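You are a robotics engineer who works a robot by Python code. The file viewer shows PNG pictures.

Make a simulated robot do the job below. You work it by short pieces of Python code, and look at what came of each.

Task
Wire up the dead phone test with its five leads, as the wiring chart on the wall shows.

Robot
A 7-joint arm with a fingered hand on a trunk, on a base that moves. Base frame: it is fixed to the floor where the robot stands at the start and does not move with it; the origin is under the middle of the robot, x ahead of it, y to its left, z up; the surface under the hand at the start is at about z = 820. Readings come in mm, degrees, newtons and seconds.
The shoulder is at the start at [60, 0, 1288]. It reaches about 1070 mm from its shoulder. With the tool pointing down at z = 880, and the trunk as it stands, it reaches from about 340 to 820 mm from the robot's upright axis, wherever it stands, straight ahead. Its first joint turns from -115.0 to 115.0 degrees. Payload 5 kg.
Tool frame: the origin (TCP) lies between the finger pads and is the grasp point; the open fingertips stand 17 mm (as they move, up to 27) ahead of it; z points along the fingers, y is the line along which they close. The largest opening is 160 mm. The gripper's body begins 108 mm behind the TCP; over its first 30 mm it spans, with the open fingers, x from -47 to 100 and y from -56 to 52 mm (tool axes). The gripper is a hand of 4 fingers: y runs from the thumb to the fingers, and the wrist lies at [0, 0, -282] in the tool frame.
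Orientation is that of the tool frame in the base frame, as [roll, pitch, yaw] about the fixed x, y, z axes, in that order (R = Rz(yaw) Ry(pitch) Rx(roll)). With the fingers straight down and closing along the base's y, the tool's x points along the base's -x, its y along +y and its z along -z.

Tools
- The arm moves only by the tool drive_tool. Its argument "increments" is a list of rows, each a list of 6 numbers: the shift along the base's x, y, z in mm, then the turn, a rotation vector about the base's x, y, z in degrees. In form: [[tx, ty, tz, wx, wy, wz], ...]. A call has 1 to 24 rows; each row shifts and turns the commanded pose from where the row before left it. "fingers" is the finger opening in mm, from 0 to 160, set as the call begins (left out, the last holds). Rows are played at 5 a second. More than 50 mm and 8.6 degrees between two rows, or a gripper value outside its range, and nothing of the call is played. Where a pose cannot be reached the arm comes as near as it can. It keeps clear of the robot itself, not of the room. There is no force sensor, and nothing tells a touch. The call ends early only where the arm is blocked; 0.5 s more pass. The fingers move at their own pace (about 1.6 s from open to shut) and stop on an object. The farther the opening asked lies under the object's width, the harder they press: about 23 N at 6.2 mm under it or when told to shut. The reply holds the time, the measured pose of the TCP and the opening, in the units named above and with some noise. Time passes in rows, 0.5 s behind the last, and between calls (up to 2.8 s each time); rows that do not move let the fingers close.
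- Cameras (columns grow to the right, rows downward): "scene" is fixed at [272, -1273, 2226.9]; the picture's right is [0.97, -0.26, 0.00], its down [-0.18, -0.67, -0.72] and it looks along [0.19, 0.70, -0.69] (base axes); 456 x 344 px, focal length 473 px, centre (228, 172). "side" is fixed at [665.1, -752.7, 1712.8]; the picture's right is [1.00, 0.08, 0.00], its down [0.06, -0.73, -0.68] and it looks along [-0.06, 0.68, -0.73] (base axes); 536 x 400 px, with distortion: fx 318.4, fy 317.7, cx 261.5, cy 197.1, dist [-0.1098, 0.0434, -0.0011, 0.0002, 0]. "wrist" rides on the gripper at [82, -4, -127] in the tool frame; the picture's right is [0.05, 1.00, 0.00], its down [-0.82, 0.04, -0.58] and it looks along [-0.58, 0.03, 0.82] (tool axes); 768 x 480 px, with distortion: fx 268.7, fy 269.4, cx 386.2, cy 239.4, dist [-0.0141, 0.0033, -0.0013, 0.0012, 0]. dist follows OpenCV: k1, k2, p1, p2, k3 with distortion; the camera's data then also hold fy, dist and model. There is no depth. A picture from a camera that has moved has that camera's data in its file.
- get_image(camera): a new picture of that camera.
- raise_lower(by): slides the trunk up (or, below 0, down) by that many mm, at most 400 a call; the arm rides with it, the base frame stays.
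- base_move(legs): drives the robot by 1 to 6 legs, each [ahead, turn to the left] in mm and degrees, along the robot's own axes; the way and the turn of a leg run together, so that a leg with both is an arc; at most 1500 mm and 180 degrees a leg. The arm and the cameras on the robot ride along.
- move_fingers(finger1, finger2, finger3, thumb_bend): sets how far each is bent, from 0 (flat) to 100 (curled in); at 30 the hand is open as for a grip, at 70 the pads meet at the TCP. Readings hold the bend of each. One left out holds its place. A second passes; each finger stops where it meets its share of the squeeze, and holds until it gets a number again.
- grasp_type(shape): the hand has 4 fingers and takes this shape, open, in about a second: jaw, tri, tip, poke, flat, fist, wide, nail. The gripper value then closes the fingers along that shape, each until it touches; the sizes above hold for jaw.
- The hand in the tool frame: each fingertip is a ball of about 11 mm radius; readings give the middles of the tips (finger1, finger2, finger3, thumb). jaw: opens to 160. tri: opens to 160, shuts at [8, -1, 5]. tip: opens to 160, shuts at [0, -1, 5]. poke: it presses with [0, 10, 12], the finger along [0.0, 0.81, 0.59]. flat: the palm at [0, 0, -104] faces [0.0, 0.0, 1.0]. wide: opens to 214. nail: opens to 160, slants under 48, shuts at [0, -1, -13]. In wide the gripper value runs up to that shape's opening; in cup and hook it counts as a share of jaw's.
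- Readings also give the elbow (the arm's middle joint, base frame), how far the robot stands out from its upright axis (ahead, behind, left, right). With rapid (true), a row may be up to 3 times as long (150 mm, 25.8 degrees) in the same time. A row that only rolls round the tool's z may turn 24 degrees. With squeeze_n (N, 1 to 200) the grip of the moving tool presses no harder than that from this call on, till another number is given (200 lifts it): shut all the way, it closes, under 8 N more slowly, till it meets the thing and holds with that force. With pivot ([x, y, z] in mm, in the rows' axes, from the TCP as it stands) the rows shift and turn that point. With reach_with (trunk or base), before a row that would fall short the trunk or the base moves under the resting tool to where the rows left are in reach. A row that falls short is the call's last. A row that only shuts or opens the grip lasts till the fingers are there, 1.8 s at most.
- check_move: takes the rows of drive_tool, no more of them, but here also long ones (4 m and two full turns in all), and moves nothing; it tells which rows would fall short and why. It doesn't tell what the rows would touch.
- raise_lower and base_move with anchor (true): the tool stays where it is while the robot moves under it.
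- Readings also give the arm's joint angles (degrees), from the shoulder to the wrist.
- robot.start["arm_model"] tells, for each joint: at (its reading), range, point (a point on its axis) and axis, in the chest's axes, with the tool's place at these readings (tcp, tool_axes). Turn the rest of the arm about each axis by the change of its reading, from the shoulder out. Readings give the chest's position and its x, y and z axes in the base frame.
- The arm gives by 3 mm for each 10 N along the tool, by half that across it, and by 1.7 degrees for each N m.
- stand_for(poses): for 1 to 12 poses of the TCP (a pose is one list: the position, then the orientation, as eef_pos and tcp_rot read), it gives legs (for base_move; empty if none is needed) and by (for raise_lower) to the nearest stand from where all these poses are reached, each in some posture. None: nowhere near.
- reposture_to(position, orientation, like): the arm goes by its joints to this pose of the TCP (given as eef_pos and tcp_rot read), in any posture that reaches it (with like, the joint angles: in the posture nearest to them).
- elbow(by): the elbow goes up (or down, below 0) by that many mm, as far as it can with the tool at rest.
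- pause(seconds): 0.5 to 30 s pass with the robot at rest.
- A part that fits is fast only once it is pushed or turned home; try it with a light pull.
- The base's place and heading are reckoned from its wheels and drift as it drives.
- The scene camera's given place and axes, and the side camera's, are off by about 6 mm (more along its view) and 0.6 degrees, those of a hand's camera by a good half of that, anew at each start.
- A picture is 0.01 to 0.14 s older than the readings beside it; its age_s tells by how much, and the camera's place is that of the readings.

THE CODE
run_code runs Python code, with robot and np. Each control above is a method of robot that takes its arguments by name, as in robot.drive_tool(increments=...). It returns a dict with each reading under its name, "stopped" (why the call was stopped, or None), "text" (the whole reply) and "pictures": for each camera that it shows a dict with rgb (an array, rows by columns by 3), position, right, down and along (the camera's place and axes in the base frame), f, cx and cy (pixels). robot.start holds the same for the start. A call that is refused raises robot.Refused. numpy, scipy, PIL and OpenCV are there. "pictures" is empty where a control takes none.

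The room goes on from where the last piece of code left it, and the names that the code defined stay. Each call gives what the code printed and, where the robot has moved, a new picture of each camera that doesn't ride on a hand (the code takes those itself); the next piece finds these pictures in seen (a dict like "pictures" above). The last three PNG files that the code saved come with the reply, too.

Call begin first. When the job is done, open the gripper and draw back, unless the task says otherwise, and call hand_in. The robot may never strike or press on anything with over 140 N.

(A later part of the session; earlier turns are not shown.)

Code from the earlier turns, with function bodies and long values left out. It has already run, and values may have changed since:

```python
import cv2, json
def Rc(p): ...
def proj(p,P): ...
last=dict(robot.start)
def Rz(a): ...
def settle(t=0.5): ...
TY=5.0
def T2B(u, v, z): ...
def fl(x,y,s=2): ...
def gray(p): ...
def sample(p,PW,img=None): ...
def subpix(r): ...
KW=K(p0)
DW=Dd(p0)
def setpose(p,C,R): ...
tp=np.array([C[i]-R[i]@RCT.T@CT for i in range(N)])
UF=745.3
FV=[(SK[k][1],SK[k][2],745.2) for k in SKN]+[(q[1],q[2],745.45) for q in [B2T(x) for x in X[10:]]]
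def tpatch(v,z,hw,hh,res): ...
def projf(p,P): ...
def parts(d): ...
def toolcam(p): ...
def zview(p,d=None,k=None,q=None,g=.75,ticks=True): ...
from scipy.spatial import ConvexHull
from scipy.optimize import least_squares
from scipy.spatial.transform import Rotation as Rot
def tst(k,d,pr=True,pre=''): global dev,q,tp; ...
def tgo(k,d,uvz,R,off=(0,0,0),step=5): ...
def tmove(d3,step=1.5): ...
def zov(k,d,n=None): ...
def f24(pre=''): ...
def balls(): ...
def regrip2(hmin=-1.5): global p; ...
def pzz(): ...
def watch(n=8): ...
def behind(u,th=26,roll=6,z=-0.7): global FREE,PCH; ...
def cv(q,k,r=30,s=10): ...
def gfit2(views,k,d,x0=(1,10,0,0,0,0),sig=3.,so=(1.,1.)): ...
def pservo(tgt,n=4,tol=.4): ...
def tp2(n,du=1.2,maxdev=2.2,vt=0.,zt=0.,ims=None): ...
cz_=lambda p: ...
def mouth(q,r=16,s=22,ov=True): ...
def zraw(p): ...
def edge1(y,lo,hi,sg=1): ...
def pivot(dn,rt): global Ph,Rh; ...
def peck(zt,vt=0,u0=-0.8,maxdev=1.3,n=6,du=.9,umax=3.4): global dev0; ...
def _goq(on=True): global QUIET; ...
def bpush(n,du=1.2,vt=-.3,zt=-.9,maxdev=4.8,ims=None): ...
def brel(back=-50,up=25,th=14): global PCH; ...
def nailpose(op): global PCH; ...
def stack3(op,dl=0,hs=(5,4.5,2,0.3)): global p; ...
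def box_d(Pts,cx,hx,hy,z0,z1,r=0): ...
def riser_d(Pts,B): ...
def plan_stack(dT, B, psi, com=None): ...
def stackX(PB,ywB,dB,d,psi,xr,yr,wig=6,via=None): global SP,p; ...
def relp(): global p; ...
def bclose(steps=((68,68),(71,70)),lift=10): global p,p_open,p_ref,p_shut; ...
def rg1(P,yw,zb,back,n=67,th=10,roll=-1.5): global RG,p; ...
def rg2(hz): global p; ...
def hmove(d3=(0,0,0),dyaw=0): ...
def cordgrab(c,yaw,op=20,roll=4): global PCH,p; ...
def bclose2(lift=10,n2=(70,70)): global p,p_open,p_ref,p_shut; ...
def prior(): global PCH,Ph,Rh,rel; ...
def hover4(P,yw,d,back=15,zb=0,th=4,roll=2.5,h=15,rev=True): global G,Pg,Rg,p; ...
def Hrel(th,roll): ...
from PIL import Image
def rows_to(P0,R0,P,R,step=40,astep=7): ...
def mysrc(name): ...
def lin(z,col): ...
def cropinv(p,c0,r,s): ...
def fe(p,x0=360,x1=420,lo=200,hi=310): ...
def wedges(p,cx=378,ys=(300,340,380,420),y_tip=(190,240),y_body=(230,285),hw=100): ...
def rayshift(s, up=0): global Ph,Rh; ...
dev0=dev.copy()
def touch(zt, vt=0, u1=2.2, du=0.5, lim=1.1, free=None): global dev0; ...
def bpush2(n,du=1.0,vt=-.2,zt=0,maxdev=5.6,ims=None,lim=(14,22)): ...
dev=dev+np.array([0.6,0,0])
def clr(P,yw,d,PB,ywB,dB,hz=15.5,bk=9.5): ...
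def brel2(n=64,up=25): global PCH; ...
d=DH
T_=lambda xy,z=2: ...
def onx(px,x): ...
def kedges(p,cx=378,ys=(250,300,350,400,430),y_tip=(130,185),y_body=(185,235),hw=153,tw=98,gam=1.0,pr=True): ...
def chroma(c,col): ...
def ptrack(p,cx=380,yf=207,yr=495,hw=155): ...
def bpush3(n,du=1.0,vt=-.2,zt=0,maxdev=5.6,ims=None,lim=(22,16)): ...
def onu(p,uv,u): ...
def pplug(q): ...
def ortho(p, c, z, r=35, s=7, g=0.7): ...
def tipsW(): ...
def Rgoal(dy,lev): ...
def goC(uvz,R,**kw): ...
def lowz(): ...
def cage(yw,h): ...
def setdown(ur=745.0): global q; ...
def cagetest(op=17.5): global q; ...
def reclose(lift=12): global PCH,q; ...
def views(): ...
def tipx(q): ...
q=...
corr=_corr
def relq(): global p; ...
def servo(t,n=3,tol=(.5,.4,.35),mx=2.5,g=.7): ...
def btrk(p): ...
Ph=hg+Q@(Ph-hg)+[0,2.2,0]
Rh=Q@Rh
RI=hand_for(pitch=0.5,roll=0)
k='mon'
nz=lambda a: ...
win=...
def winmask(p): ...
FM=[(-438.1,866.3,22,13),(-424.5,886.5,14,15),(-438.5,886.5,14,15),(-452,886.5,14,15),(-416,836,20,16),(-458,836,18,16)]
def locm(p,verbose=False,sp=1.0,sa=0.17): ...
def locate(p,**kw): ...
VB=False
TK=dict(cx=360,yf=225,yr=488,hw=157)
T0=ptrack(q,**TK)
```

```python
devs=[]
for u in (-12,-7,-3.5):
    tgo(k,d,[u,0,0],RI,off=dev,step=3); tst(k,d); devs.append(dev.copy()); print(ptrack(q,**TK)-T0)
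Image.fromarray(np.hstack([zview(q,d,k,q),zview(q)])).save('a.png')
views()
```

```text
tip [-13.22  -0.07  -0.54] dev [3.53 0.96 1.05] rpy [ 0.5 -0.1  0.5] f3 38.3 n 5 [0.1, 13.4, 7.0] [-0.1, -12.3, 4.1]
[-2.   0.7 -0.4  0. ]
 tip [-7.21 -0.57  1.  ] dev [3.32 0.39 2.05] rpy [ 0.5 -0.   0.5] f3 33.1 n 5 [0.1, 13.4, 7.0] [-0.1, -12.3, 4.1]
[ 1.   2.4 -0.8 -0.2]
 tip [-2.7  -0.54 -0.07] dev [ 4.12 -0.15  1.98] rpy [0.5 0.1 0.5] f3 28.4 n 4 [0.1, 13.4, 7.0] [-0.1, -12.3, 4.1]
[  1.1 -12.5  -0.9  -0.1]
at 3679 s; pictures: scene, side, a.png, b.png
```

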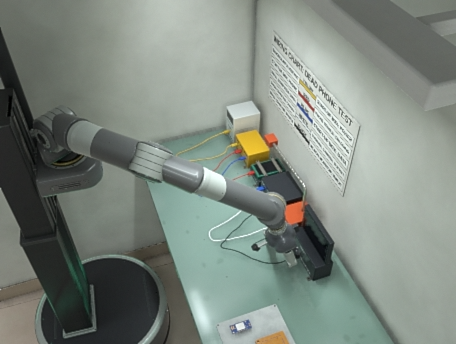

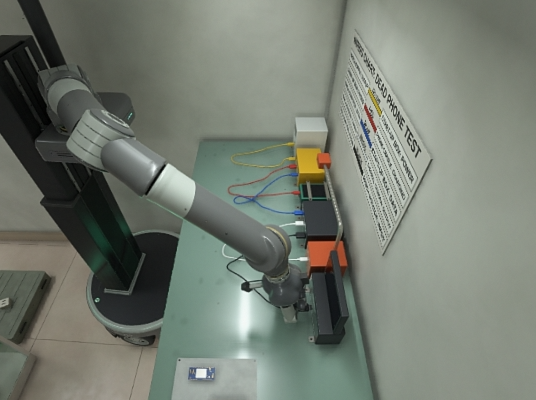

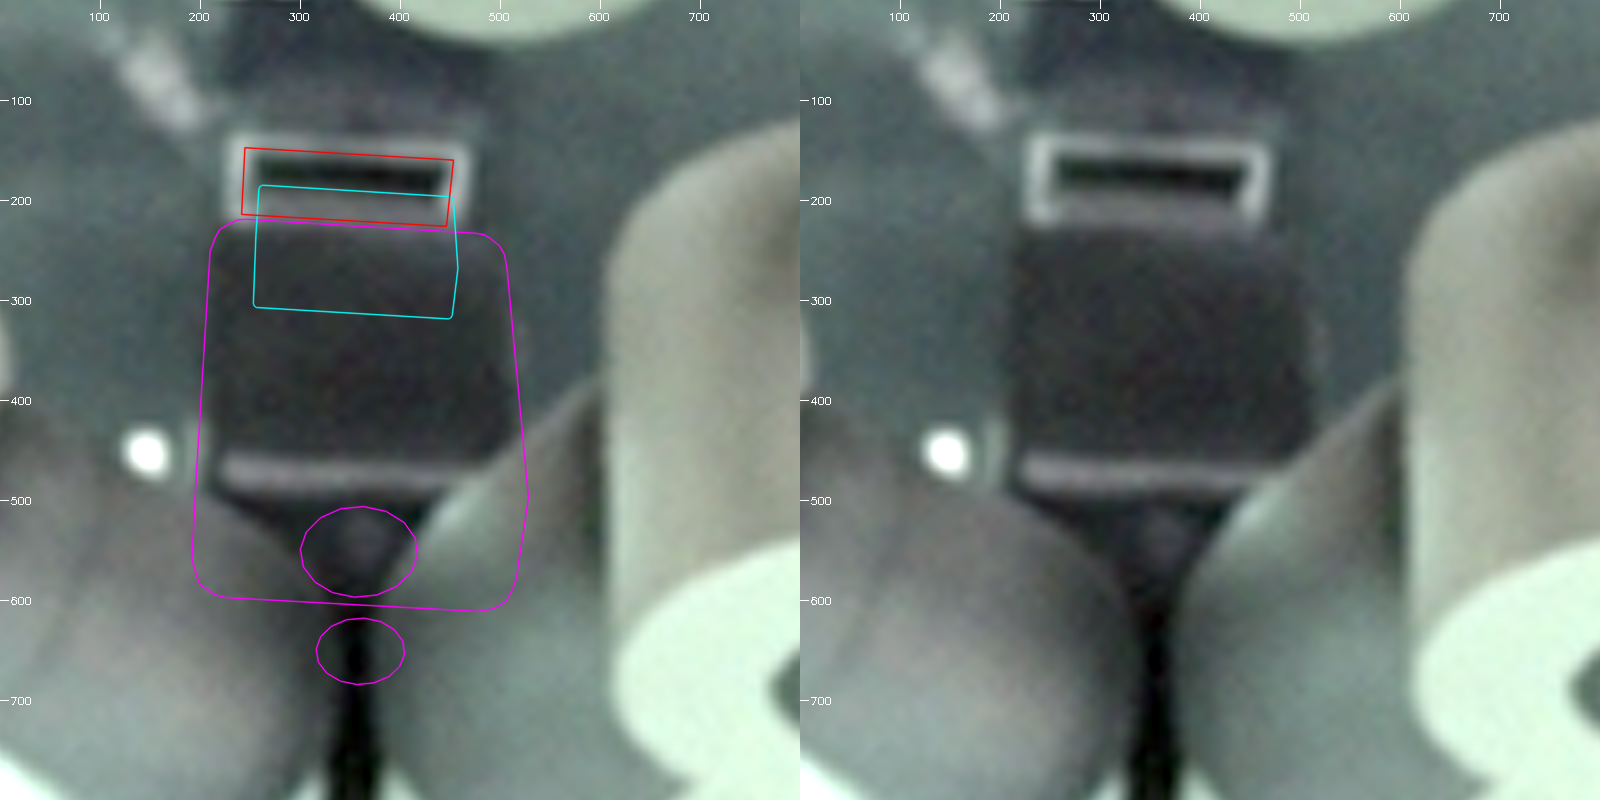

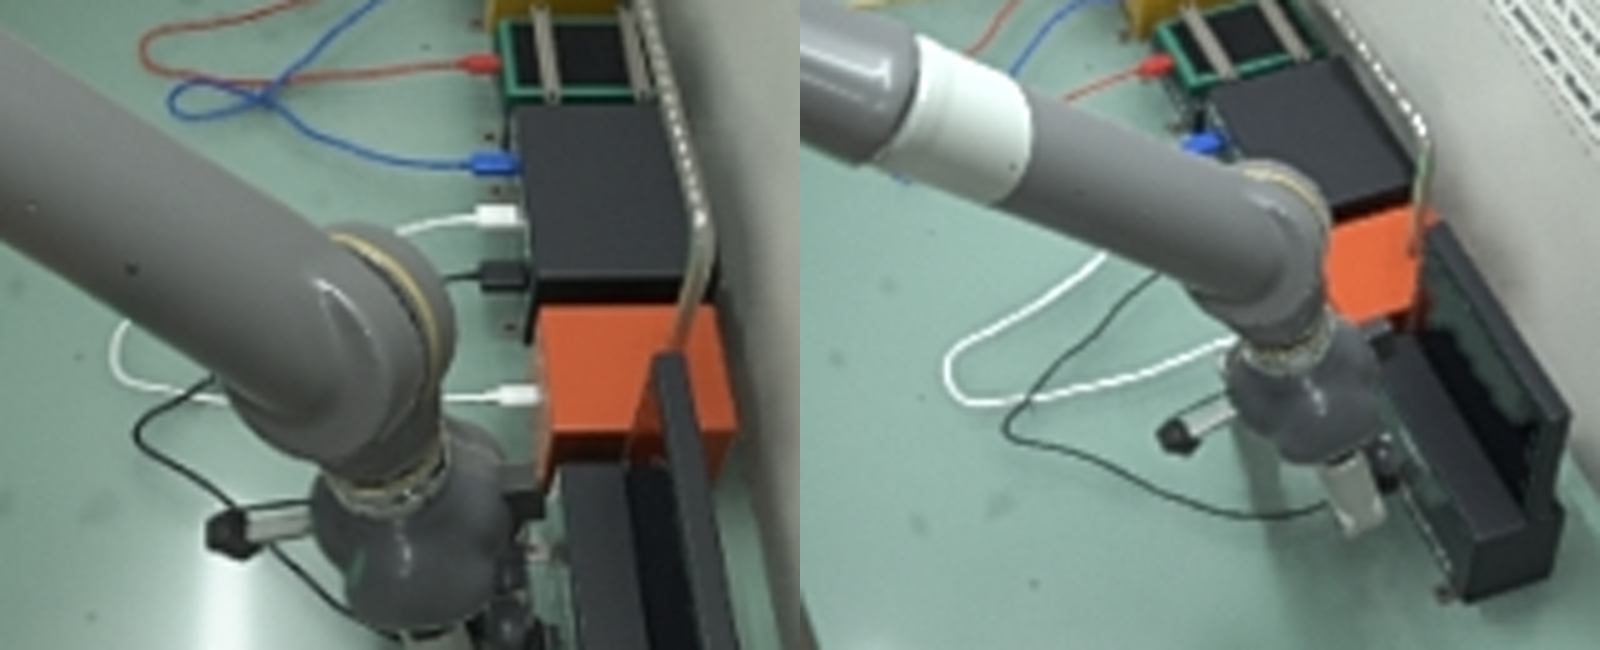

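```python
for i in range(2):
    tst(k,d); devs.append(dev.copy())
fr=np.mean(devs[-3:],0); print(fr)
touch(0,vt=0,free=fr,u1=3,lim=1.2,du=.6)
Image.fromarray(np.hstack([zview(q,d,k,q),zview(q)])).save('a.png')
```

```text
tip [-2.69 -0.55 -0.07] dev [ 4.13 -0.16  1.98] rpy [0.5 0.1 0.5] f3 28.4 n 4 [0.1, 13.4, 7.0] [-0.1, -12.3, 4.1]
 tip [-2.69 -0.55 -0.07] dev [ 4.13 -0.15  1.98] rpy [0.5 0.  0.5] f3 28.4 n 4 [0.1, 13.4, 7.0] [-0.1, -12.3, 4.1]
[ 4.13 -0.15  1.98]
exp [-2.69 -0.55 -0.07] tip [-2.69 -0.54 -0.07] lag -0.0 trk [-0.1 -6.7 -0.6 -0.7] gap 5.26
exp [-2.17 -0.04 -0.07] tip [-2.45  0.45 -0.24] lag 0.3 trk [-3.5 -9.5 -0.5  0.1] gap 4.52
exp [-1.53 -0.01  0.06] tip [-1.34 -0.01  0.46] lag -0.2 trk [  1.9 -22.7  -0.3   0. ] gap 5.26
exp [-0.99 -0.01  0.09] tip [-1.36 -0.04  0.5 ] lag 0.4 trk [  1.3 -16.9   0.2  -0.4] gap 3.78
exp [-0.39 -0.    0.03] tip [-1.09  0.74  0.24] lag 0.7 trk [ -0.8 -17.7  -0.7  -0.9] gap 3.86
exp [ 0.21 -0.    0.01] tip [-1.03  0.64 -0.07] lag 1.2 trk [-18.2 -38.4  -0.6  -0.3] gap 10.72
exp [ 0.81 -0.    0.  ] tip [ 0.38  0.25 -0.5 ] lag 0.4 trk [ 3.9 14.4 -5.5 -2.1] gap 9.69
exp [ 1.41 -0.    0.  ] tip [0.69 1.1  0.28] lag 0.7 trk [  1.7 -11.9   3.3   2.6] gap 6.38
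exp [ 2.01 -0.    0.  ] tip [ 1.47  0.64 -0.04] lag 0.5 trk [-3.5 -6.4  2.1  2.3] gap 12.84
exp [ 2.61 -0.    0.  ] tip [ 2.25  1.09 -0.16] lag 0.4 trk [-5.4 -9.3  2.5  4.2] gap 11.05
exp [ 3.21 -0.    0.  ] tip [ 2.35  1.15 -0.15] lag 0.9 trk [ -4.6 -16.3   3.1   4.2] gap 8.65
 3688.3 [0.0, 69.0, 100.0, 70.0] [ 0.1 13.4  7. ] [ -0.1 -12.3   4.1] gap 1.9
at 3688 s; pictures: scene, side, a.png
```

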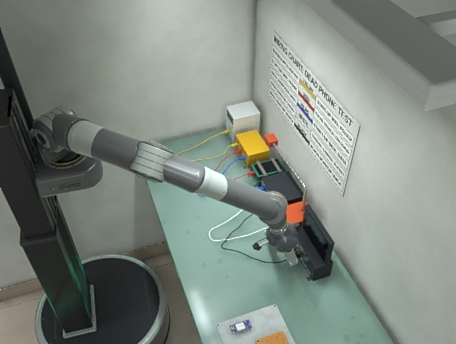

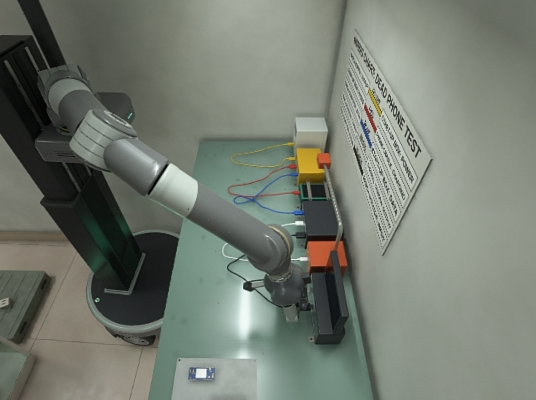

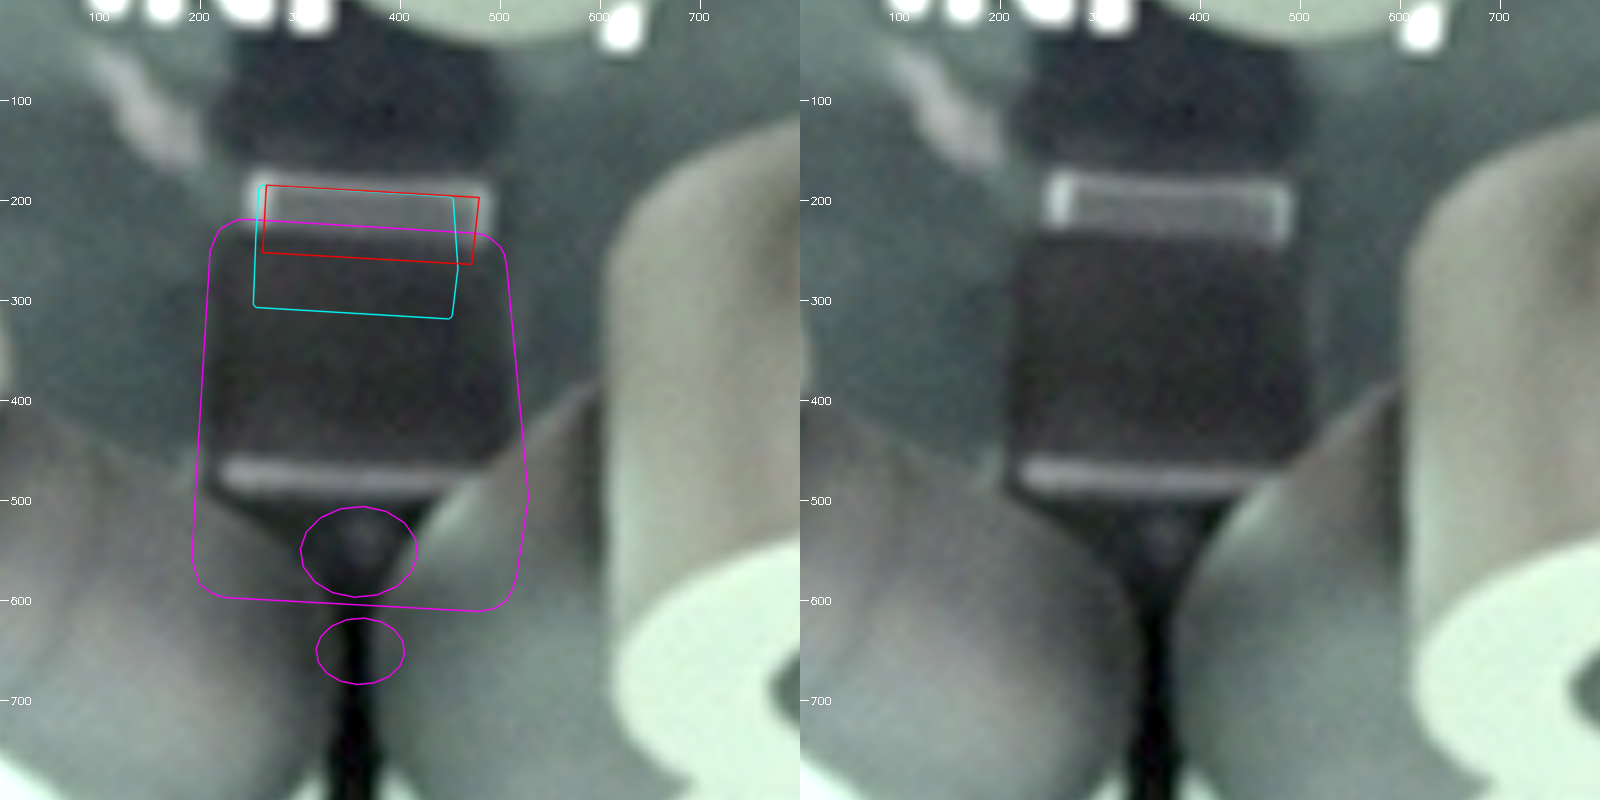

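```python
tmove([0,-0.7,0]); tst(k,d)
ims=[]
bpush3(5,du=1,vt=0,zt=0,maxdev=5.0,ims=ims,lim=(25,18))
Image.fromarray(np.hstack(ims)).save('c.png')
Image.fromarray(np.hstack([zview(q,d,k,q),zview(q)])).save('a.png')
```

```text
tip [ 2.58  0.63 -0.31] dev [3.4  1.3  1.78] rpy [0.6 0.  0.6] f3 23.5 n 5 [0.1, 13.4, 7.0] [-0.1, -12.3, 4.1]
tip [ 3.07 -0.44 -1.22] dev [-1.1  0.6 -1.4] trk [-22.6  -6.3  -7.7   3.7] n 4 [ 0.1 13.4  7. ] [ -0.1 -12.3   4.1]
tip [ 3.06 -0.45 -1.21] dev [-2.2  0.3 -1.8] trk [-12.1   8.9  -7.2   3.9] n 4 [ 0.1 13.4  7. ] [ -0.1 -12.3   4.1]
tip [ 3.39 -0.17 -0.59] dev [-2.8  0.4 -1.5] trk [-6.3 -3.3 -0.8  4.8] n 4 [ 0.1 13.4  7. ] [ -0.1 -12.3   4.1]
tip [3.63 0.16 0.03] dev [-3.6  0.6 -1.2] trk [ -4.7 -11.1   5.1   5.6] n 4 [ 0.1 13.4  7. ] [ -0.1 -12.3   4.1]
tip [5.49 0.78 0.16] dev [-2.7  1.3 -1.1] trk [ 35.6 -12.7  -4.9   6.4] n 4 [-0.4  8.8  6.4] [  0.3 -15.6   4.4]
at 3694 s; pictures: scene, side, c.png, a.png
```

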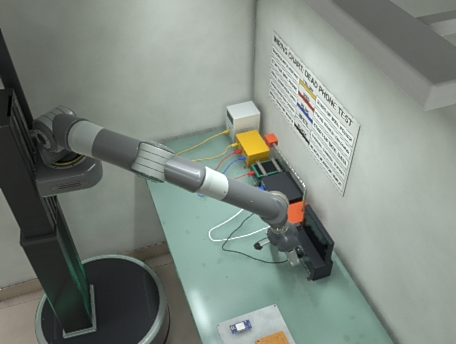

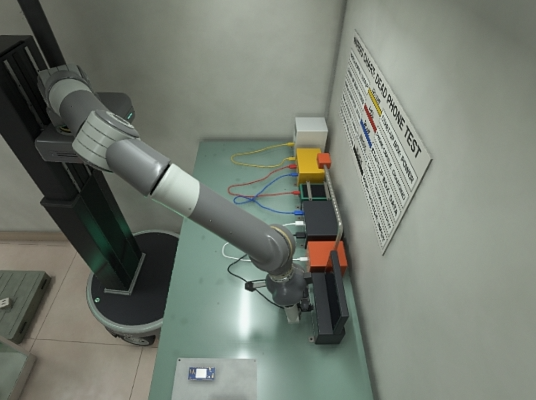

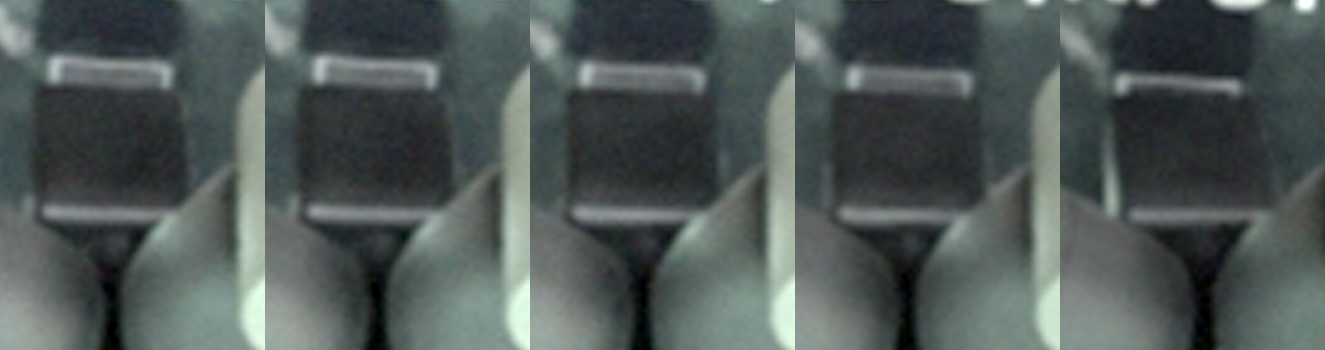

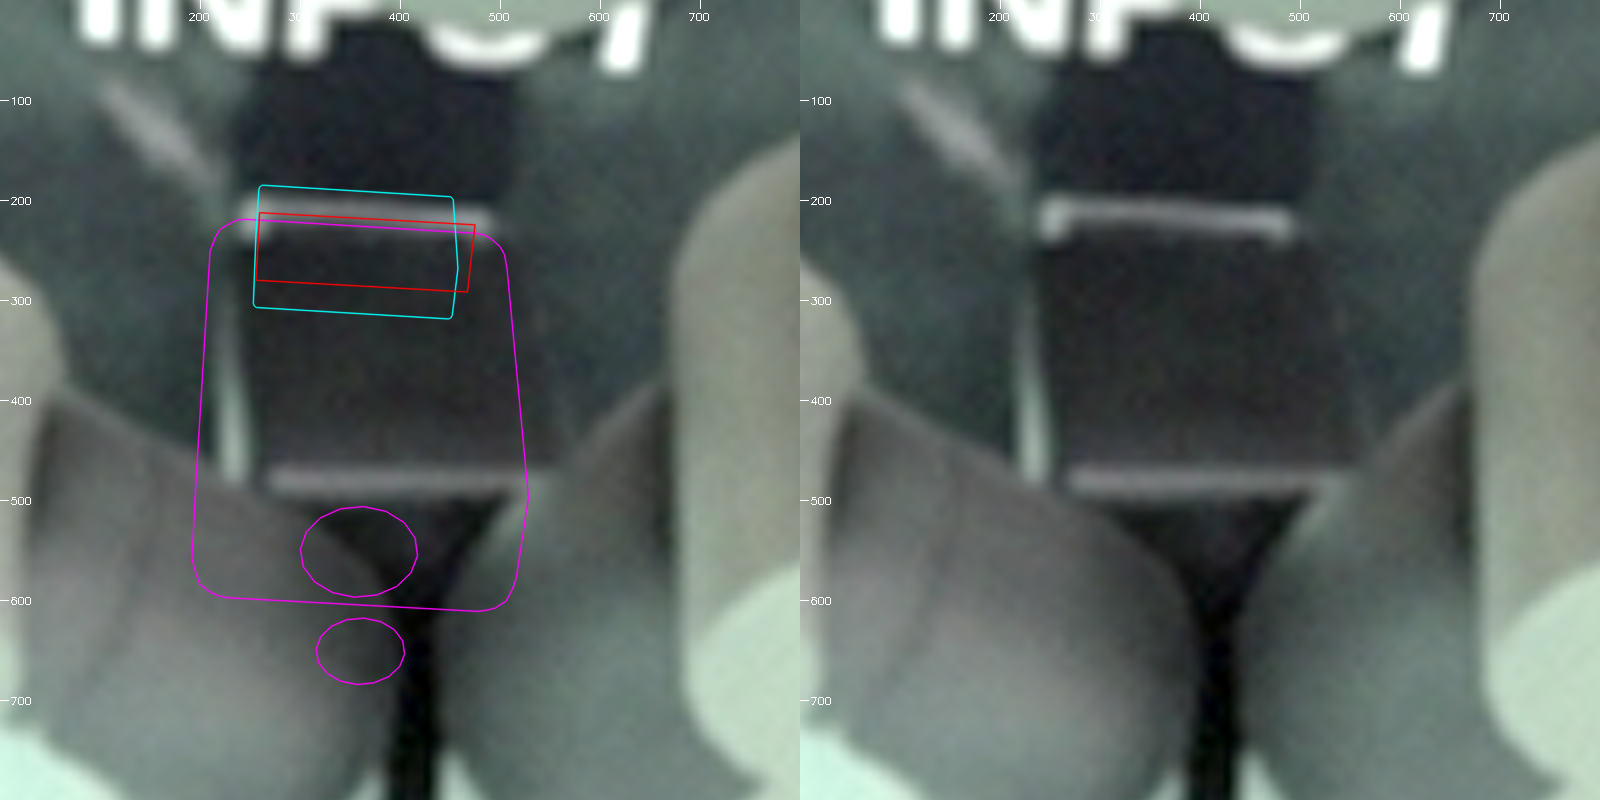

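```python
f24()
q1=q
tmove([-2,0,0]); tst(k,d); f24(); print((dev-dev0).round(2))
Image.fromarray(np.hstack([zview(q1,g=.55),zview(q,g=.55)])).save('a.png')
print(mysrc('f24')[-1][1])
views()
```

```text
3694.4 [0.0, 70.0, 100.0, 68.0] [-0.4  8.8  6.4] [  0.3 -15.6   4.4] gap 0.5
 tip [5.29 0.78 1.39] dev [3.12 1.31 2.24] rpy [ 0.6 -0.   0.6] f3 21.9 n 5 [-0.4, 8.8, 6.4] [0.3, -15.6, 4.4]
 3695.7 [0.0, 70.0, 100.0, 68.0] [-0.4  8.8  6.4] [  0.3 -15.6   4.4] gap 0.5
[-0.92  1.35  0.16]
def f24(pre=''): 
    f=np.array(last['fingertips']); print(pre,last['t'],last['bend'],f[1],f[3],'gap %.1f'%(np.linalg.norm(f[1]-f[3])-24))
at 3696 s; pictures: scene, side, a.png, b.png
```

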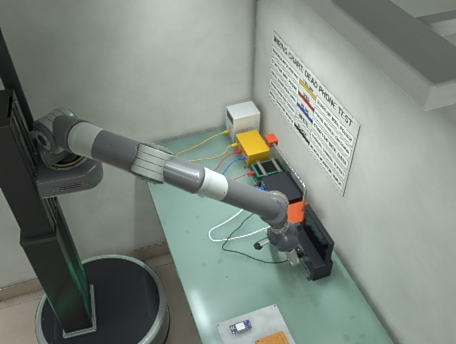

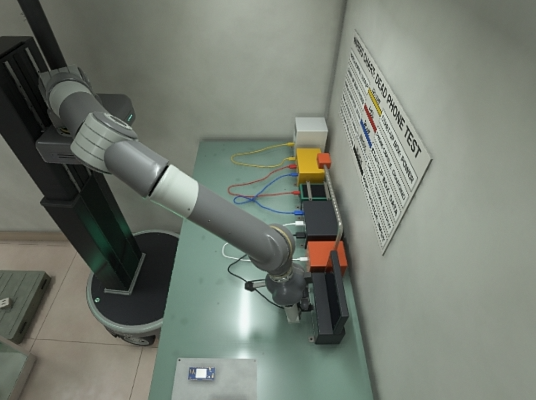

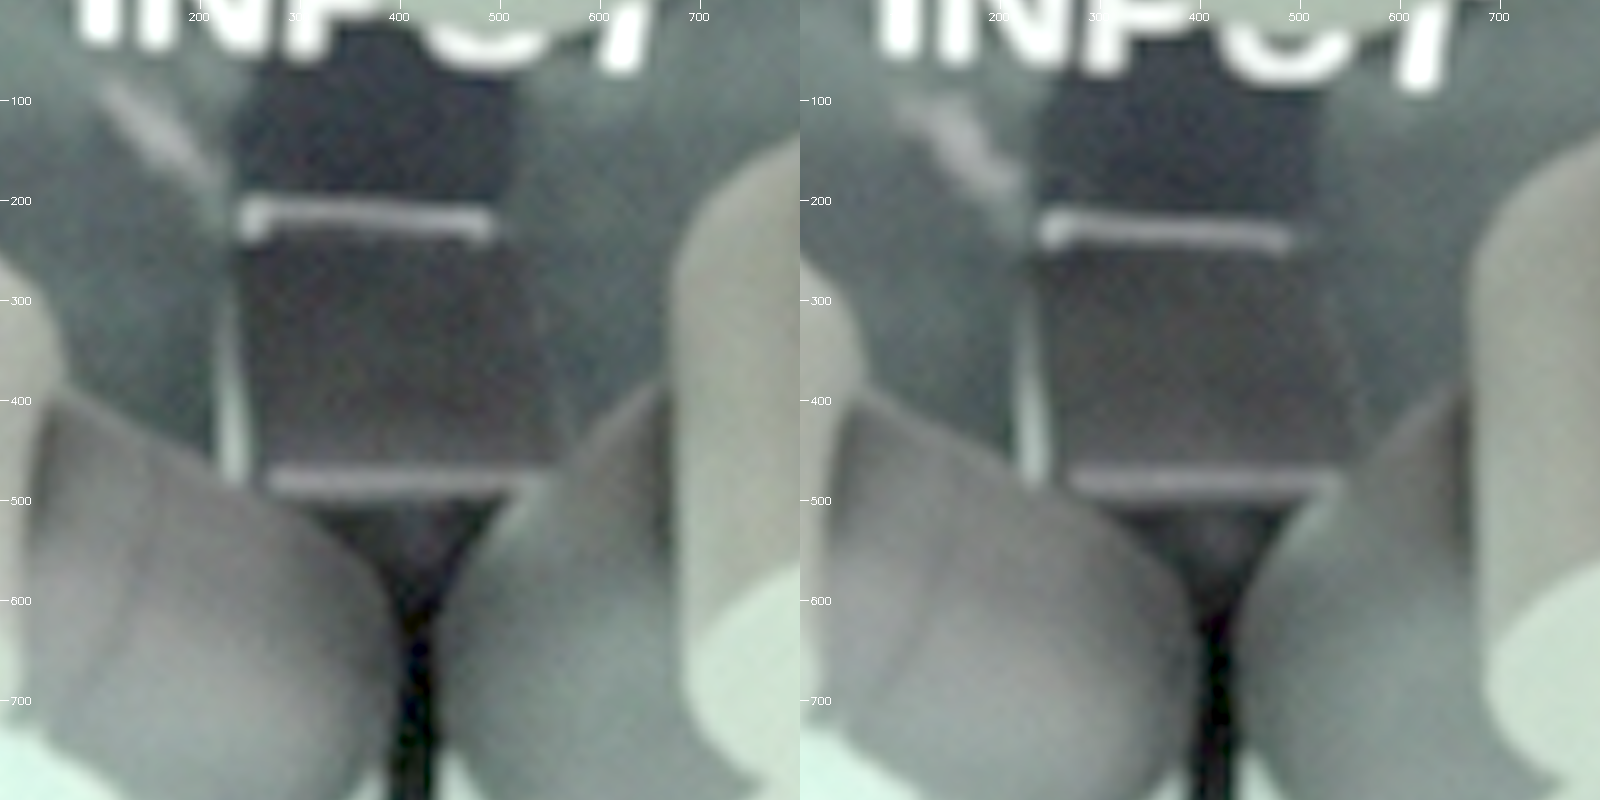

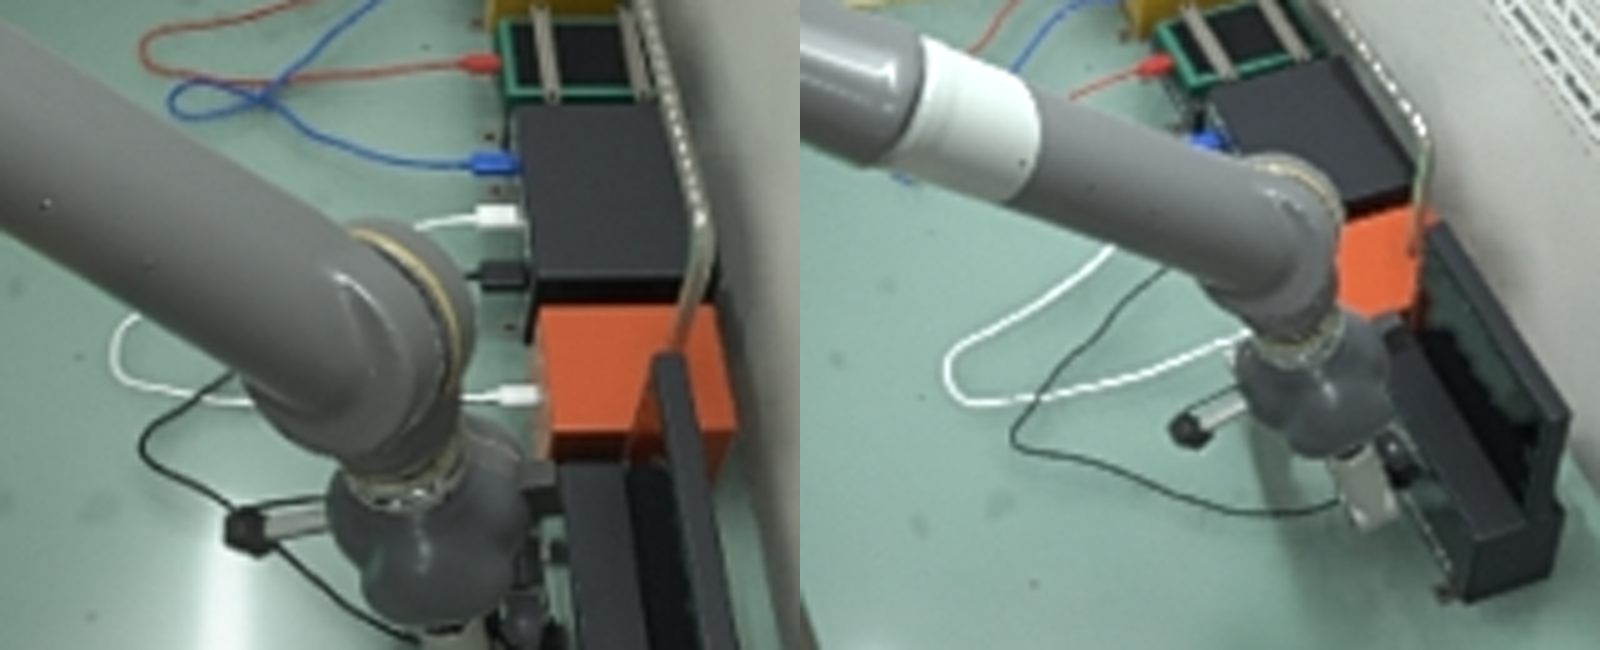

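```python
ims=[]
for dv,dz in ((1,-.4),(.9,-.3),(.8,-.2)):
    tmove([0,dv,dz]); tst(k,d); print((dev-dev0).round(2))
    ims.append(zview(q,g=.55,ticks=True)[0:750,130:660])
f24()
Image.fromarray(np.hstack(ims)).save('a.png')
```

```text
tip [4.54 1.37 0.79] dev [2.36 0.9  2.04] rpy [ 0.5 -0.   0.4] f3 22.3 n 4 [0.0, 16.7, 7.6] [0.2, -9.0, 4.7]
[-1.67  0.93 -0.04]
 tip [5.06 2.26 0.65] dev [2.89 0.89 2.21] rpy [ 0.5 -0.1  0.5] f3 21.8 n 4 [0.3, 13.3, 5.9] [-0.1, -12.2, 3.5]
[-1.15  0.93  0.12]
 tip [5.13 3.47 0.54] dev [2.95 1.3  2.29] rpy [0.6 0.  0.5] f3 21.6 n 5 [0.3, 13.3, 5.9] [-0.1, -12.2, 3.5]
[-1.08  1.33  0.2 ]
 3698.7 [0.0, 69.0, 100.0, 71.0] [ 0.3 13.3  5.9] [ -0.1 -12.2   3.5] gap 1.6
at 3699 s; pictures: scene, side, a.png
```

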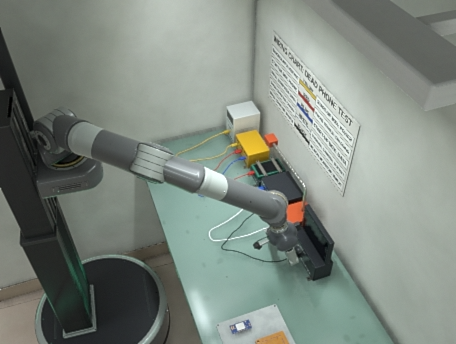

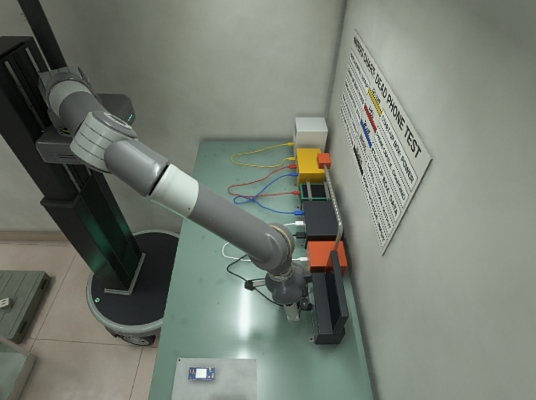

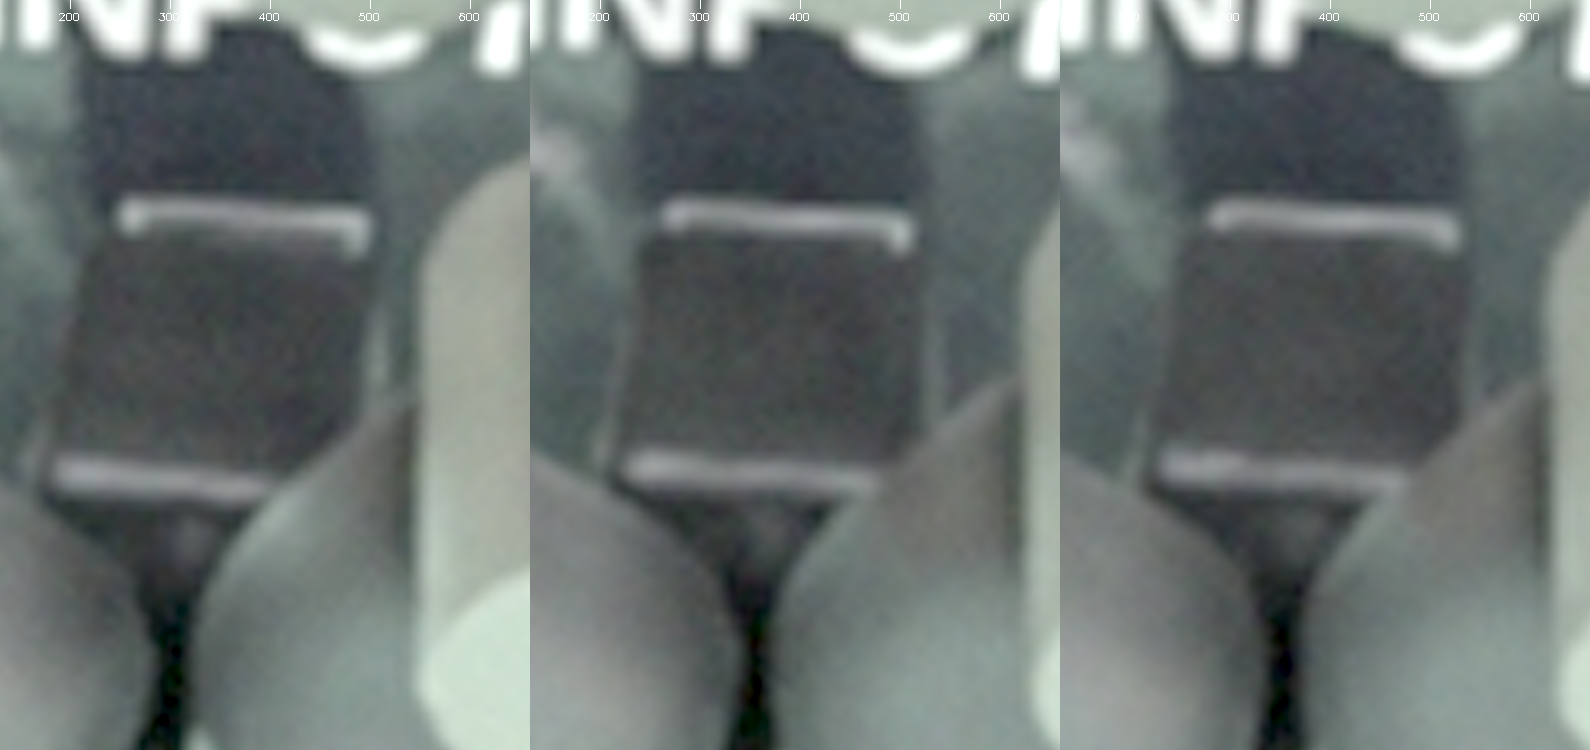

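```python
ims=[]
for dv,dz in ((-1.1,-.1),(-1,-.1),(-.9,0)):
    tmove([0,dv,dz]); tst(k,d); print((dev-dev0).round(2))
    ims.append(zview(q,g=.55,ticks=True)[0:750,130:660])
f24()
Image.fromarray(np.hstack(ims)).save('a.png')
```

```text
tip [ 5.07  2.39 -0.22] dev [2.89 1.32 1.64] rpy [ 0.6 -0.   0.4] f3 21.4 n 4 [0.3, 13.3, 5.9] [-0.1, -12.2, 3.5]
[-1.14  1.35 -0.45]
 tip [ 5.14  1.1  -0.48] dev [2.97 1.03 1.47] rpy [ 0.6 -0.1  0.5] f3 21.2 n 4 [0.3, 13.3, 5.9] [-0.1, -12.2, 3.5]
[-1.07  1.07 -0.61]
 tip [ 5.27  0.61 -0.67] dev [3.1  1.44 1.29] rpy [ 0.6 -0.1  0.6] f3 21.0 n 3 [0.3, 13.3, 5.9] [-0.1, -12.2, 3.5]
[-0.94  1.47 -0.8 ]
 3701.7 [0.0, 69.0, 100.0, 71.0] [ 0.3 13.3  5.9] [ -0.1 -12.2   3.5] gap 1.6
at 3702 s; pictures: scene, side, a.png
```

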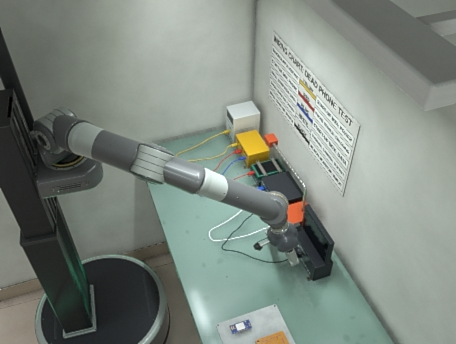

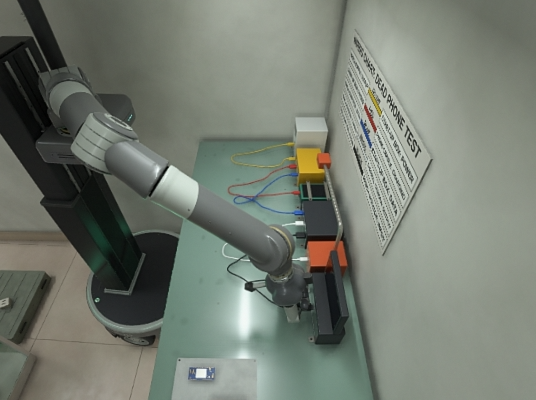

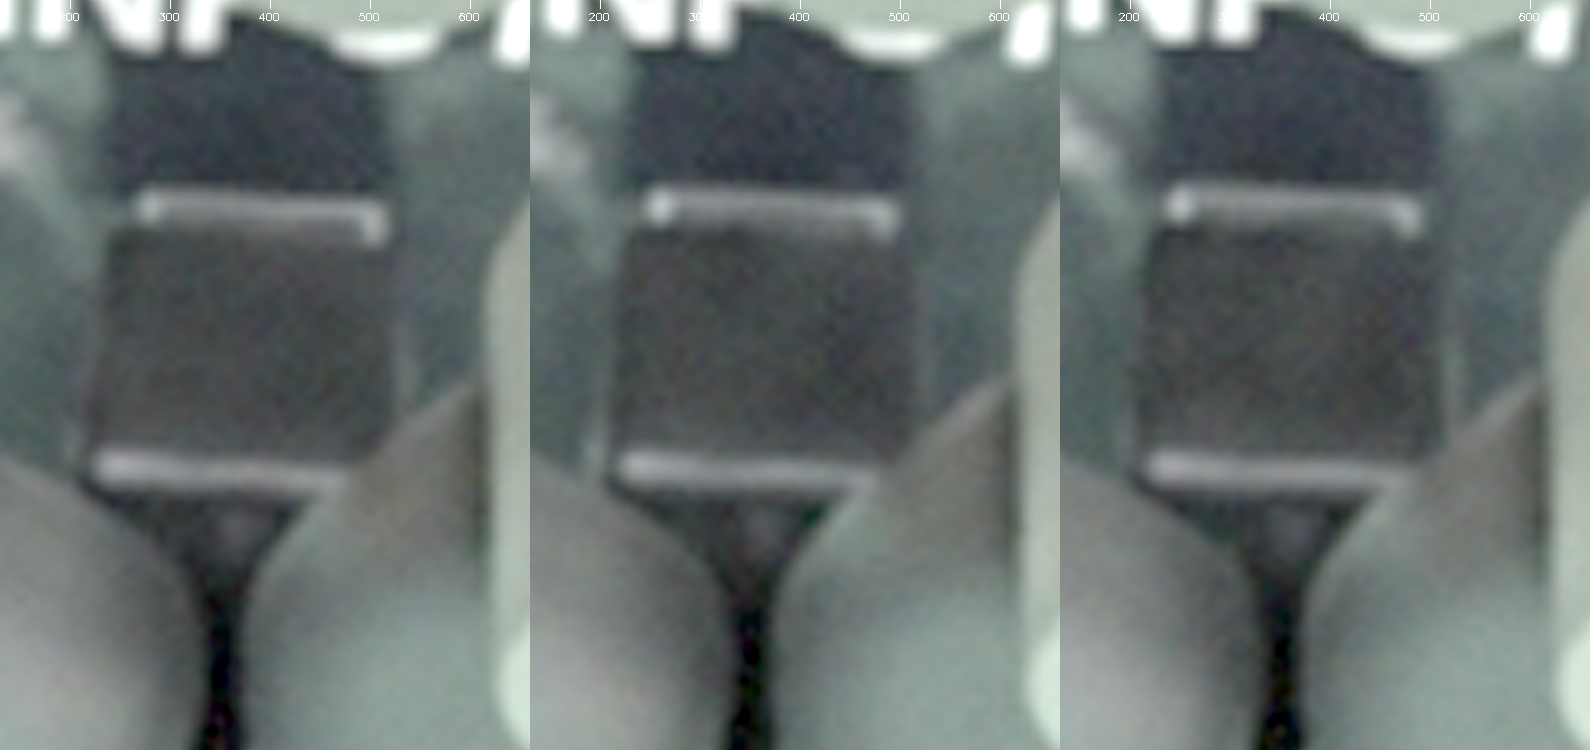

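```python
ims=[]
T0=ptrack(q,**TK)
bpush3(5,du=1,vt=.4,zt=-.5,maxdev=5.5,ims=ims,lim=(35,18))
Image.fromarray(np.hstack(ims)).save('c.png')
Image.fromarray(np.hstack([zview(q,d,k,q),zview(q,g=.55)])).save('a.png')
```

```text
tip [ 5.35  0.19 -0.32] dev [-1.9  1.2 -0.5] trk [31.4 19.   9.3  7.4] n 3 [ 0.4 10.7  7.1] [ -0.3 -13.6   3.1]
tip [ 5.44  0.41 -0.1 ] dev [-2.8  1.3 -0.2] trk [37.5 20.9  6.5  8. ] n 3 [ 0.4 10.7  7.1] [ -0.3 -13.6   3.1]
at 3704 s; pictures: scene, side, c.png, a.png
```

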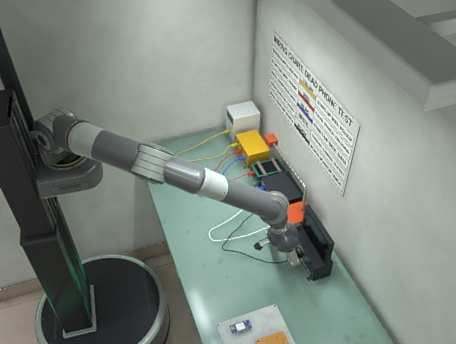

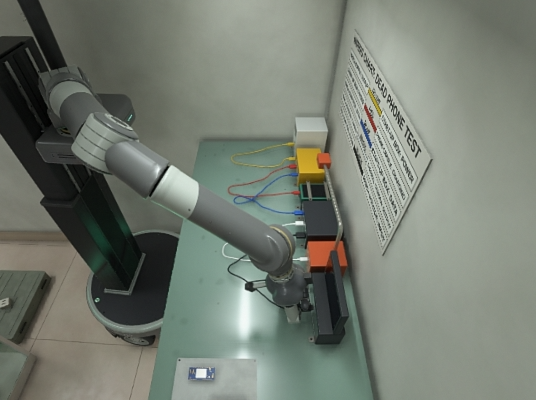

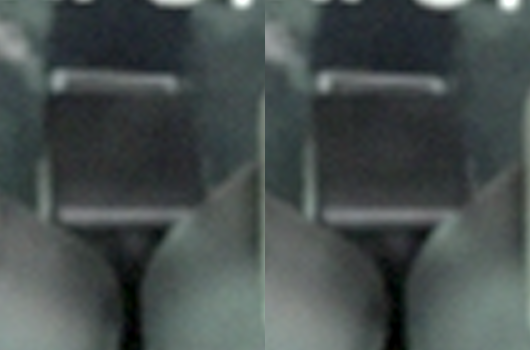

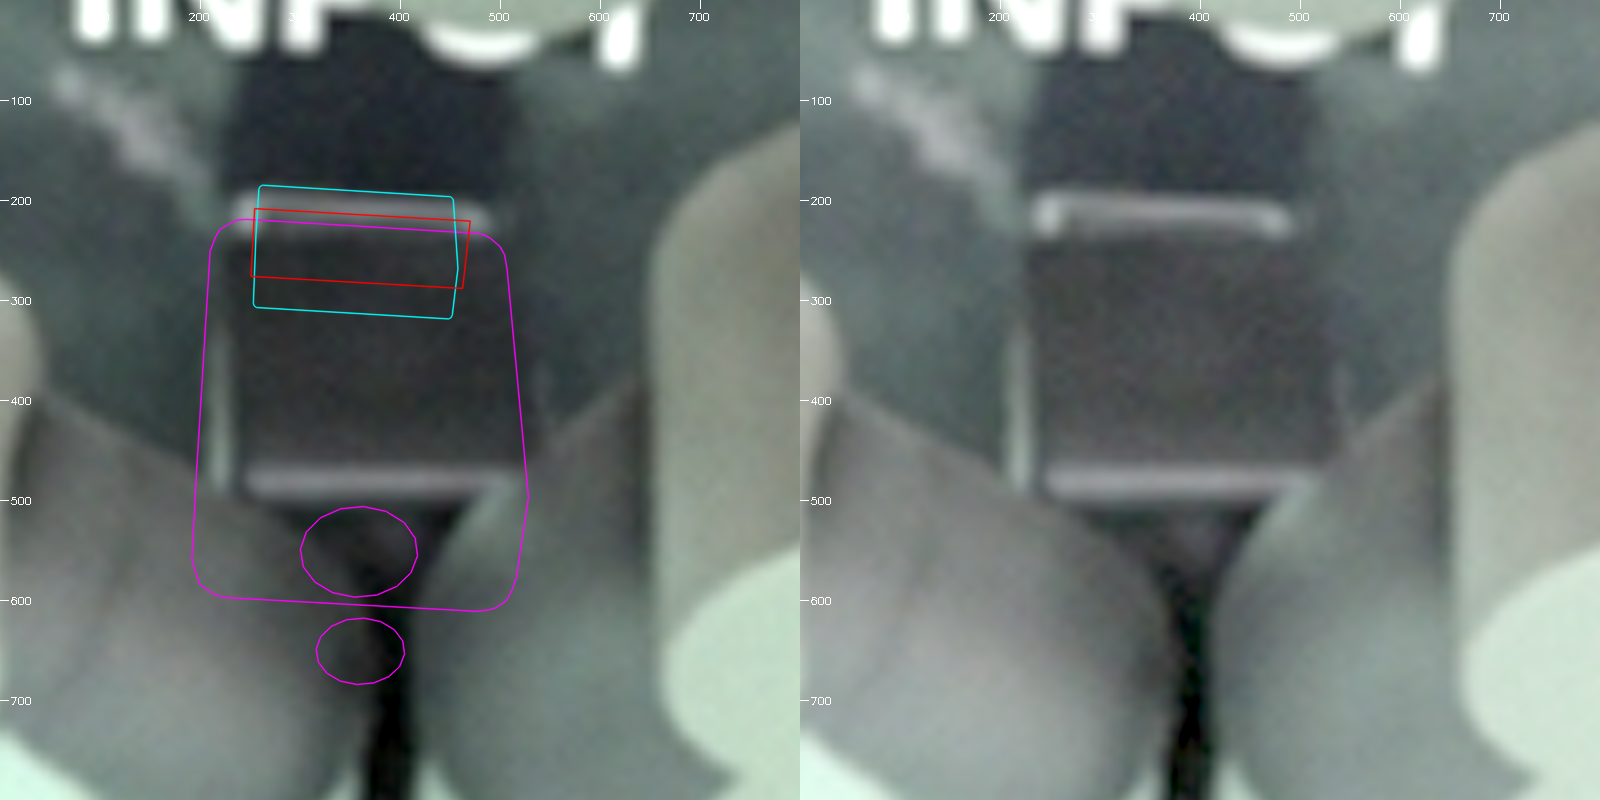

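```python
def bpush4(n,du=1.0,zt=-.3,maxdev=5.6,ims=None,gain=.7):
    for i in range(n):
        f=np.array(last['fingertips']); my=(f[1,1]+f[3,1])/2-0.55; vt=.3-gain*my
        tmove([du,np.clip(.7*(vt-tp[1]),-.7,.7),np.clip(.5*(zt-tp[2]),-.4,.4)]); tst(k,d,pr=False); f=np.array(last['fingertips'])
        tk=ptrack(q,**TK)-T0; my2=(f[1,1]+f[3,1])/2-0.55
        print('tip',tp.round(2),'dev',(dev-dev0).round(1),'trk',tk,'n',q['nloc'],f[1],f[3])
        if ims is not None: ims.append(cv2.resize(zview(q,ticks=False,g=.55)[50:750,130:660],None,fx=.5,fy=.5,interpolation=cv2.INTER_AREA))
        if (dev-dev0)[0]<-maxdev or abs(tk[3])>22 or abs(my2-my)>2.5 or np.linalg.norm(f[1]-f[3])>28: break
ims=[]
bpush4(5,ims=ims,maxdev=5.4)
Image.fromarray(np.hstack(ims)).save('c.png')
Image.fromarray(np.hstack([zview(q,d,k,q),zview(q,g=.55)])).save('a.png')
```

```text
tip [ 6.05  0.99 -0.32] dev [-3.2  1.2 -0.3] trk [40.8 13.5  7.6  8.8] n 4 [ 0.4 10.7  7.1] [ -0.3 -13.6   3.1]
tip [ 6.5   0.97 -1.09] dev [-3.7  0.6 -1.1] trk [26.2 13.6  6.5 20.3] n 3 [ 0.2 11.6  6.6] [  0.4 -12.8   5.2]
tip [ 7.1   1.39 -1.2 ] dev [-4.1  1.  -1.6] trk [48.2 11.7  6.7 14.4] n 3 [-0.4  9.8  7. ] [  0.4 -15.1   2.7]
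tip [ 7.29  0.04 -0.63] dev [-4.9 -1.1 -1.5] trk [-2.2 12.7 14.7 31.8] n 3 [-0.4 14.5  7.3] [ -0.5 -10.5   5.6]
at 3708 s; pictures: scene, side, c.png, a.png
```

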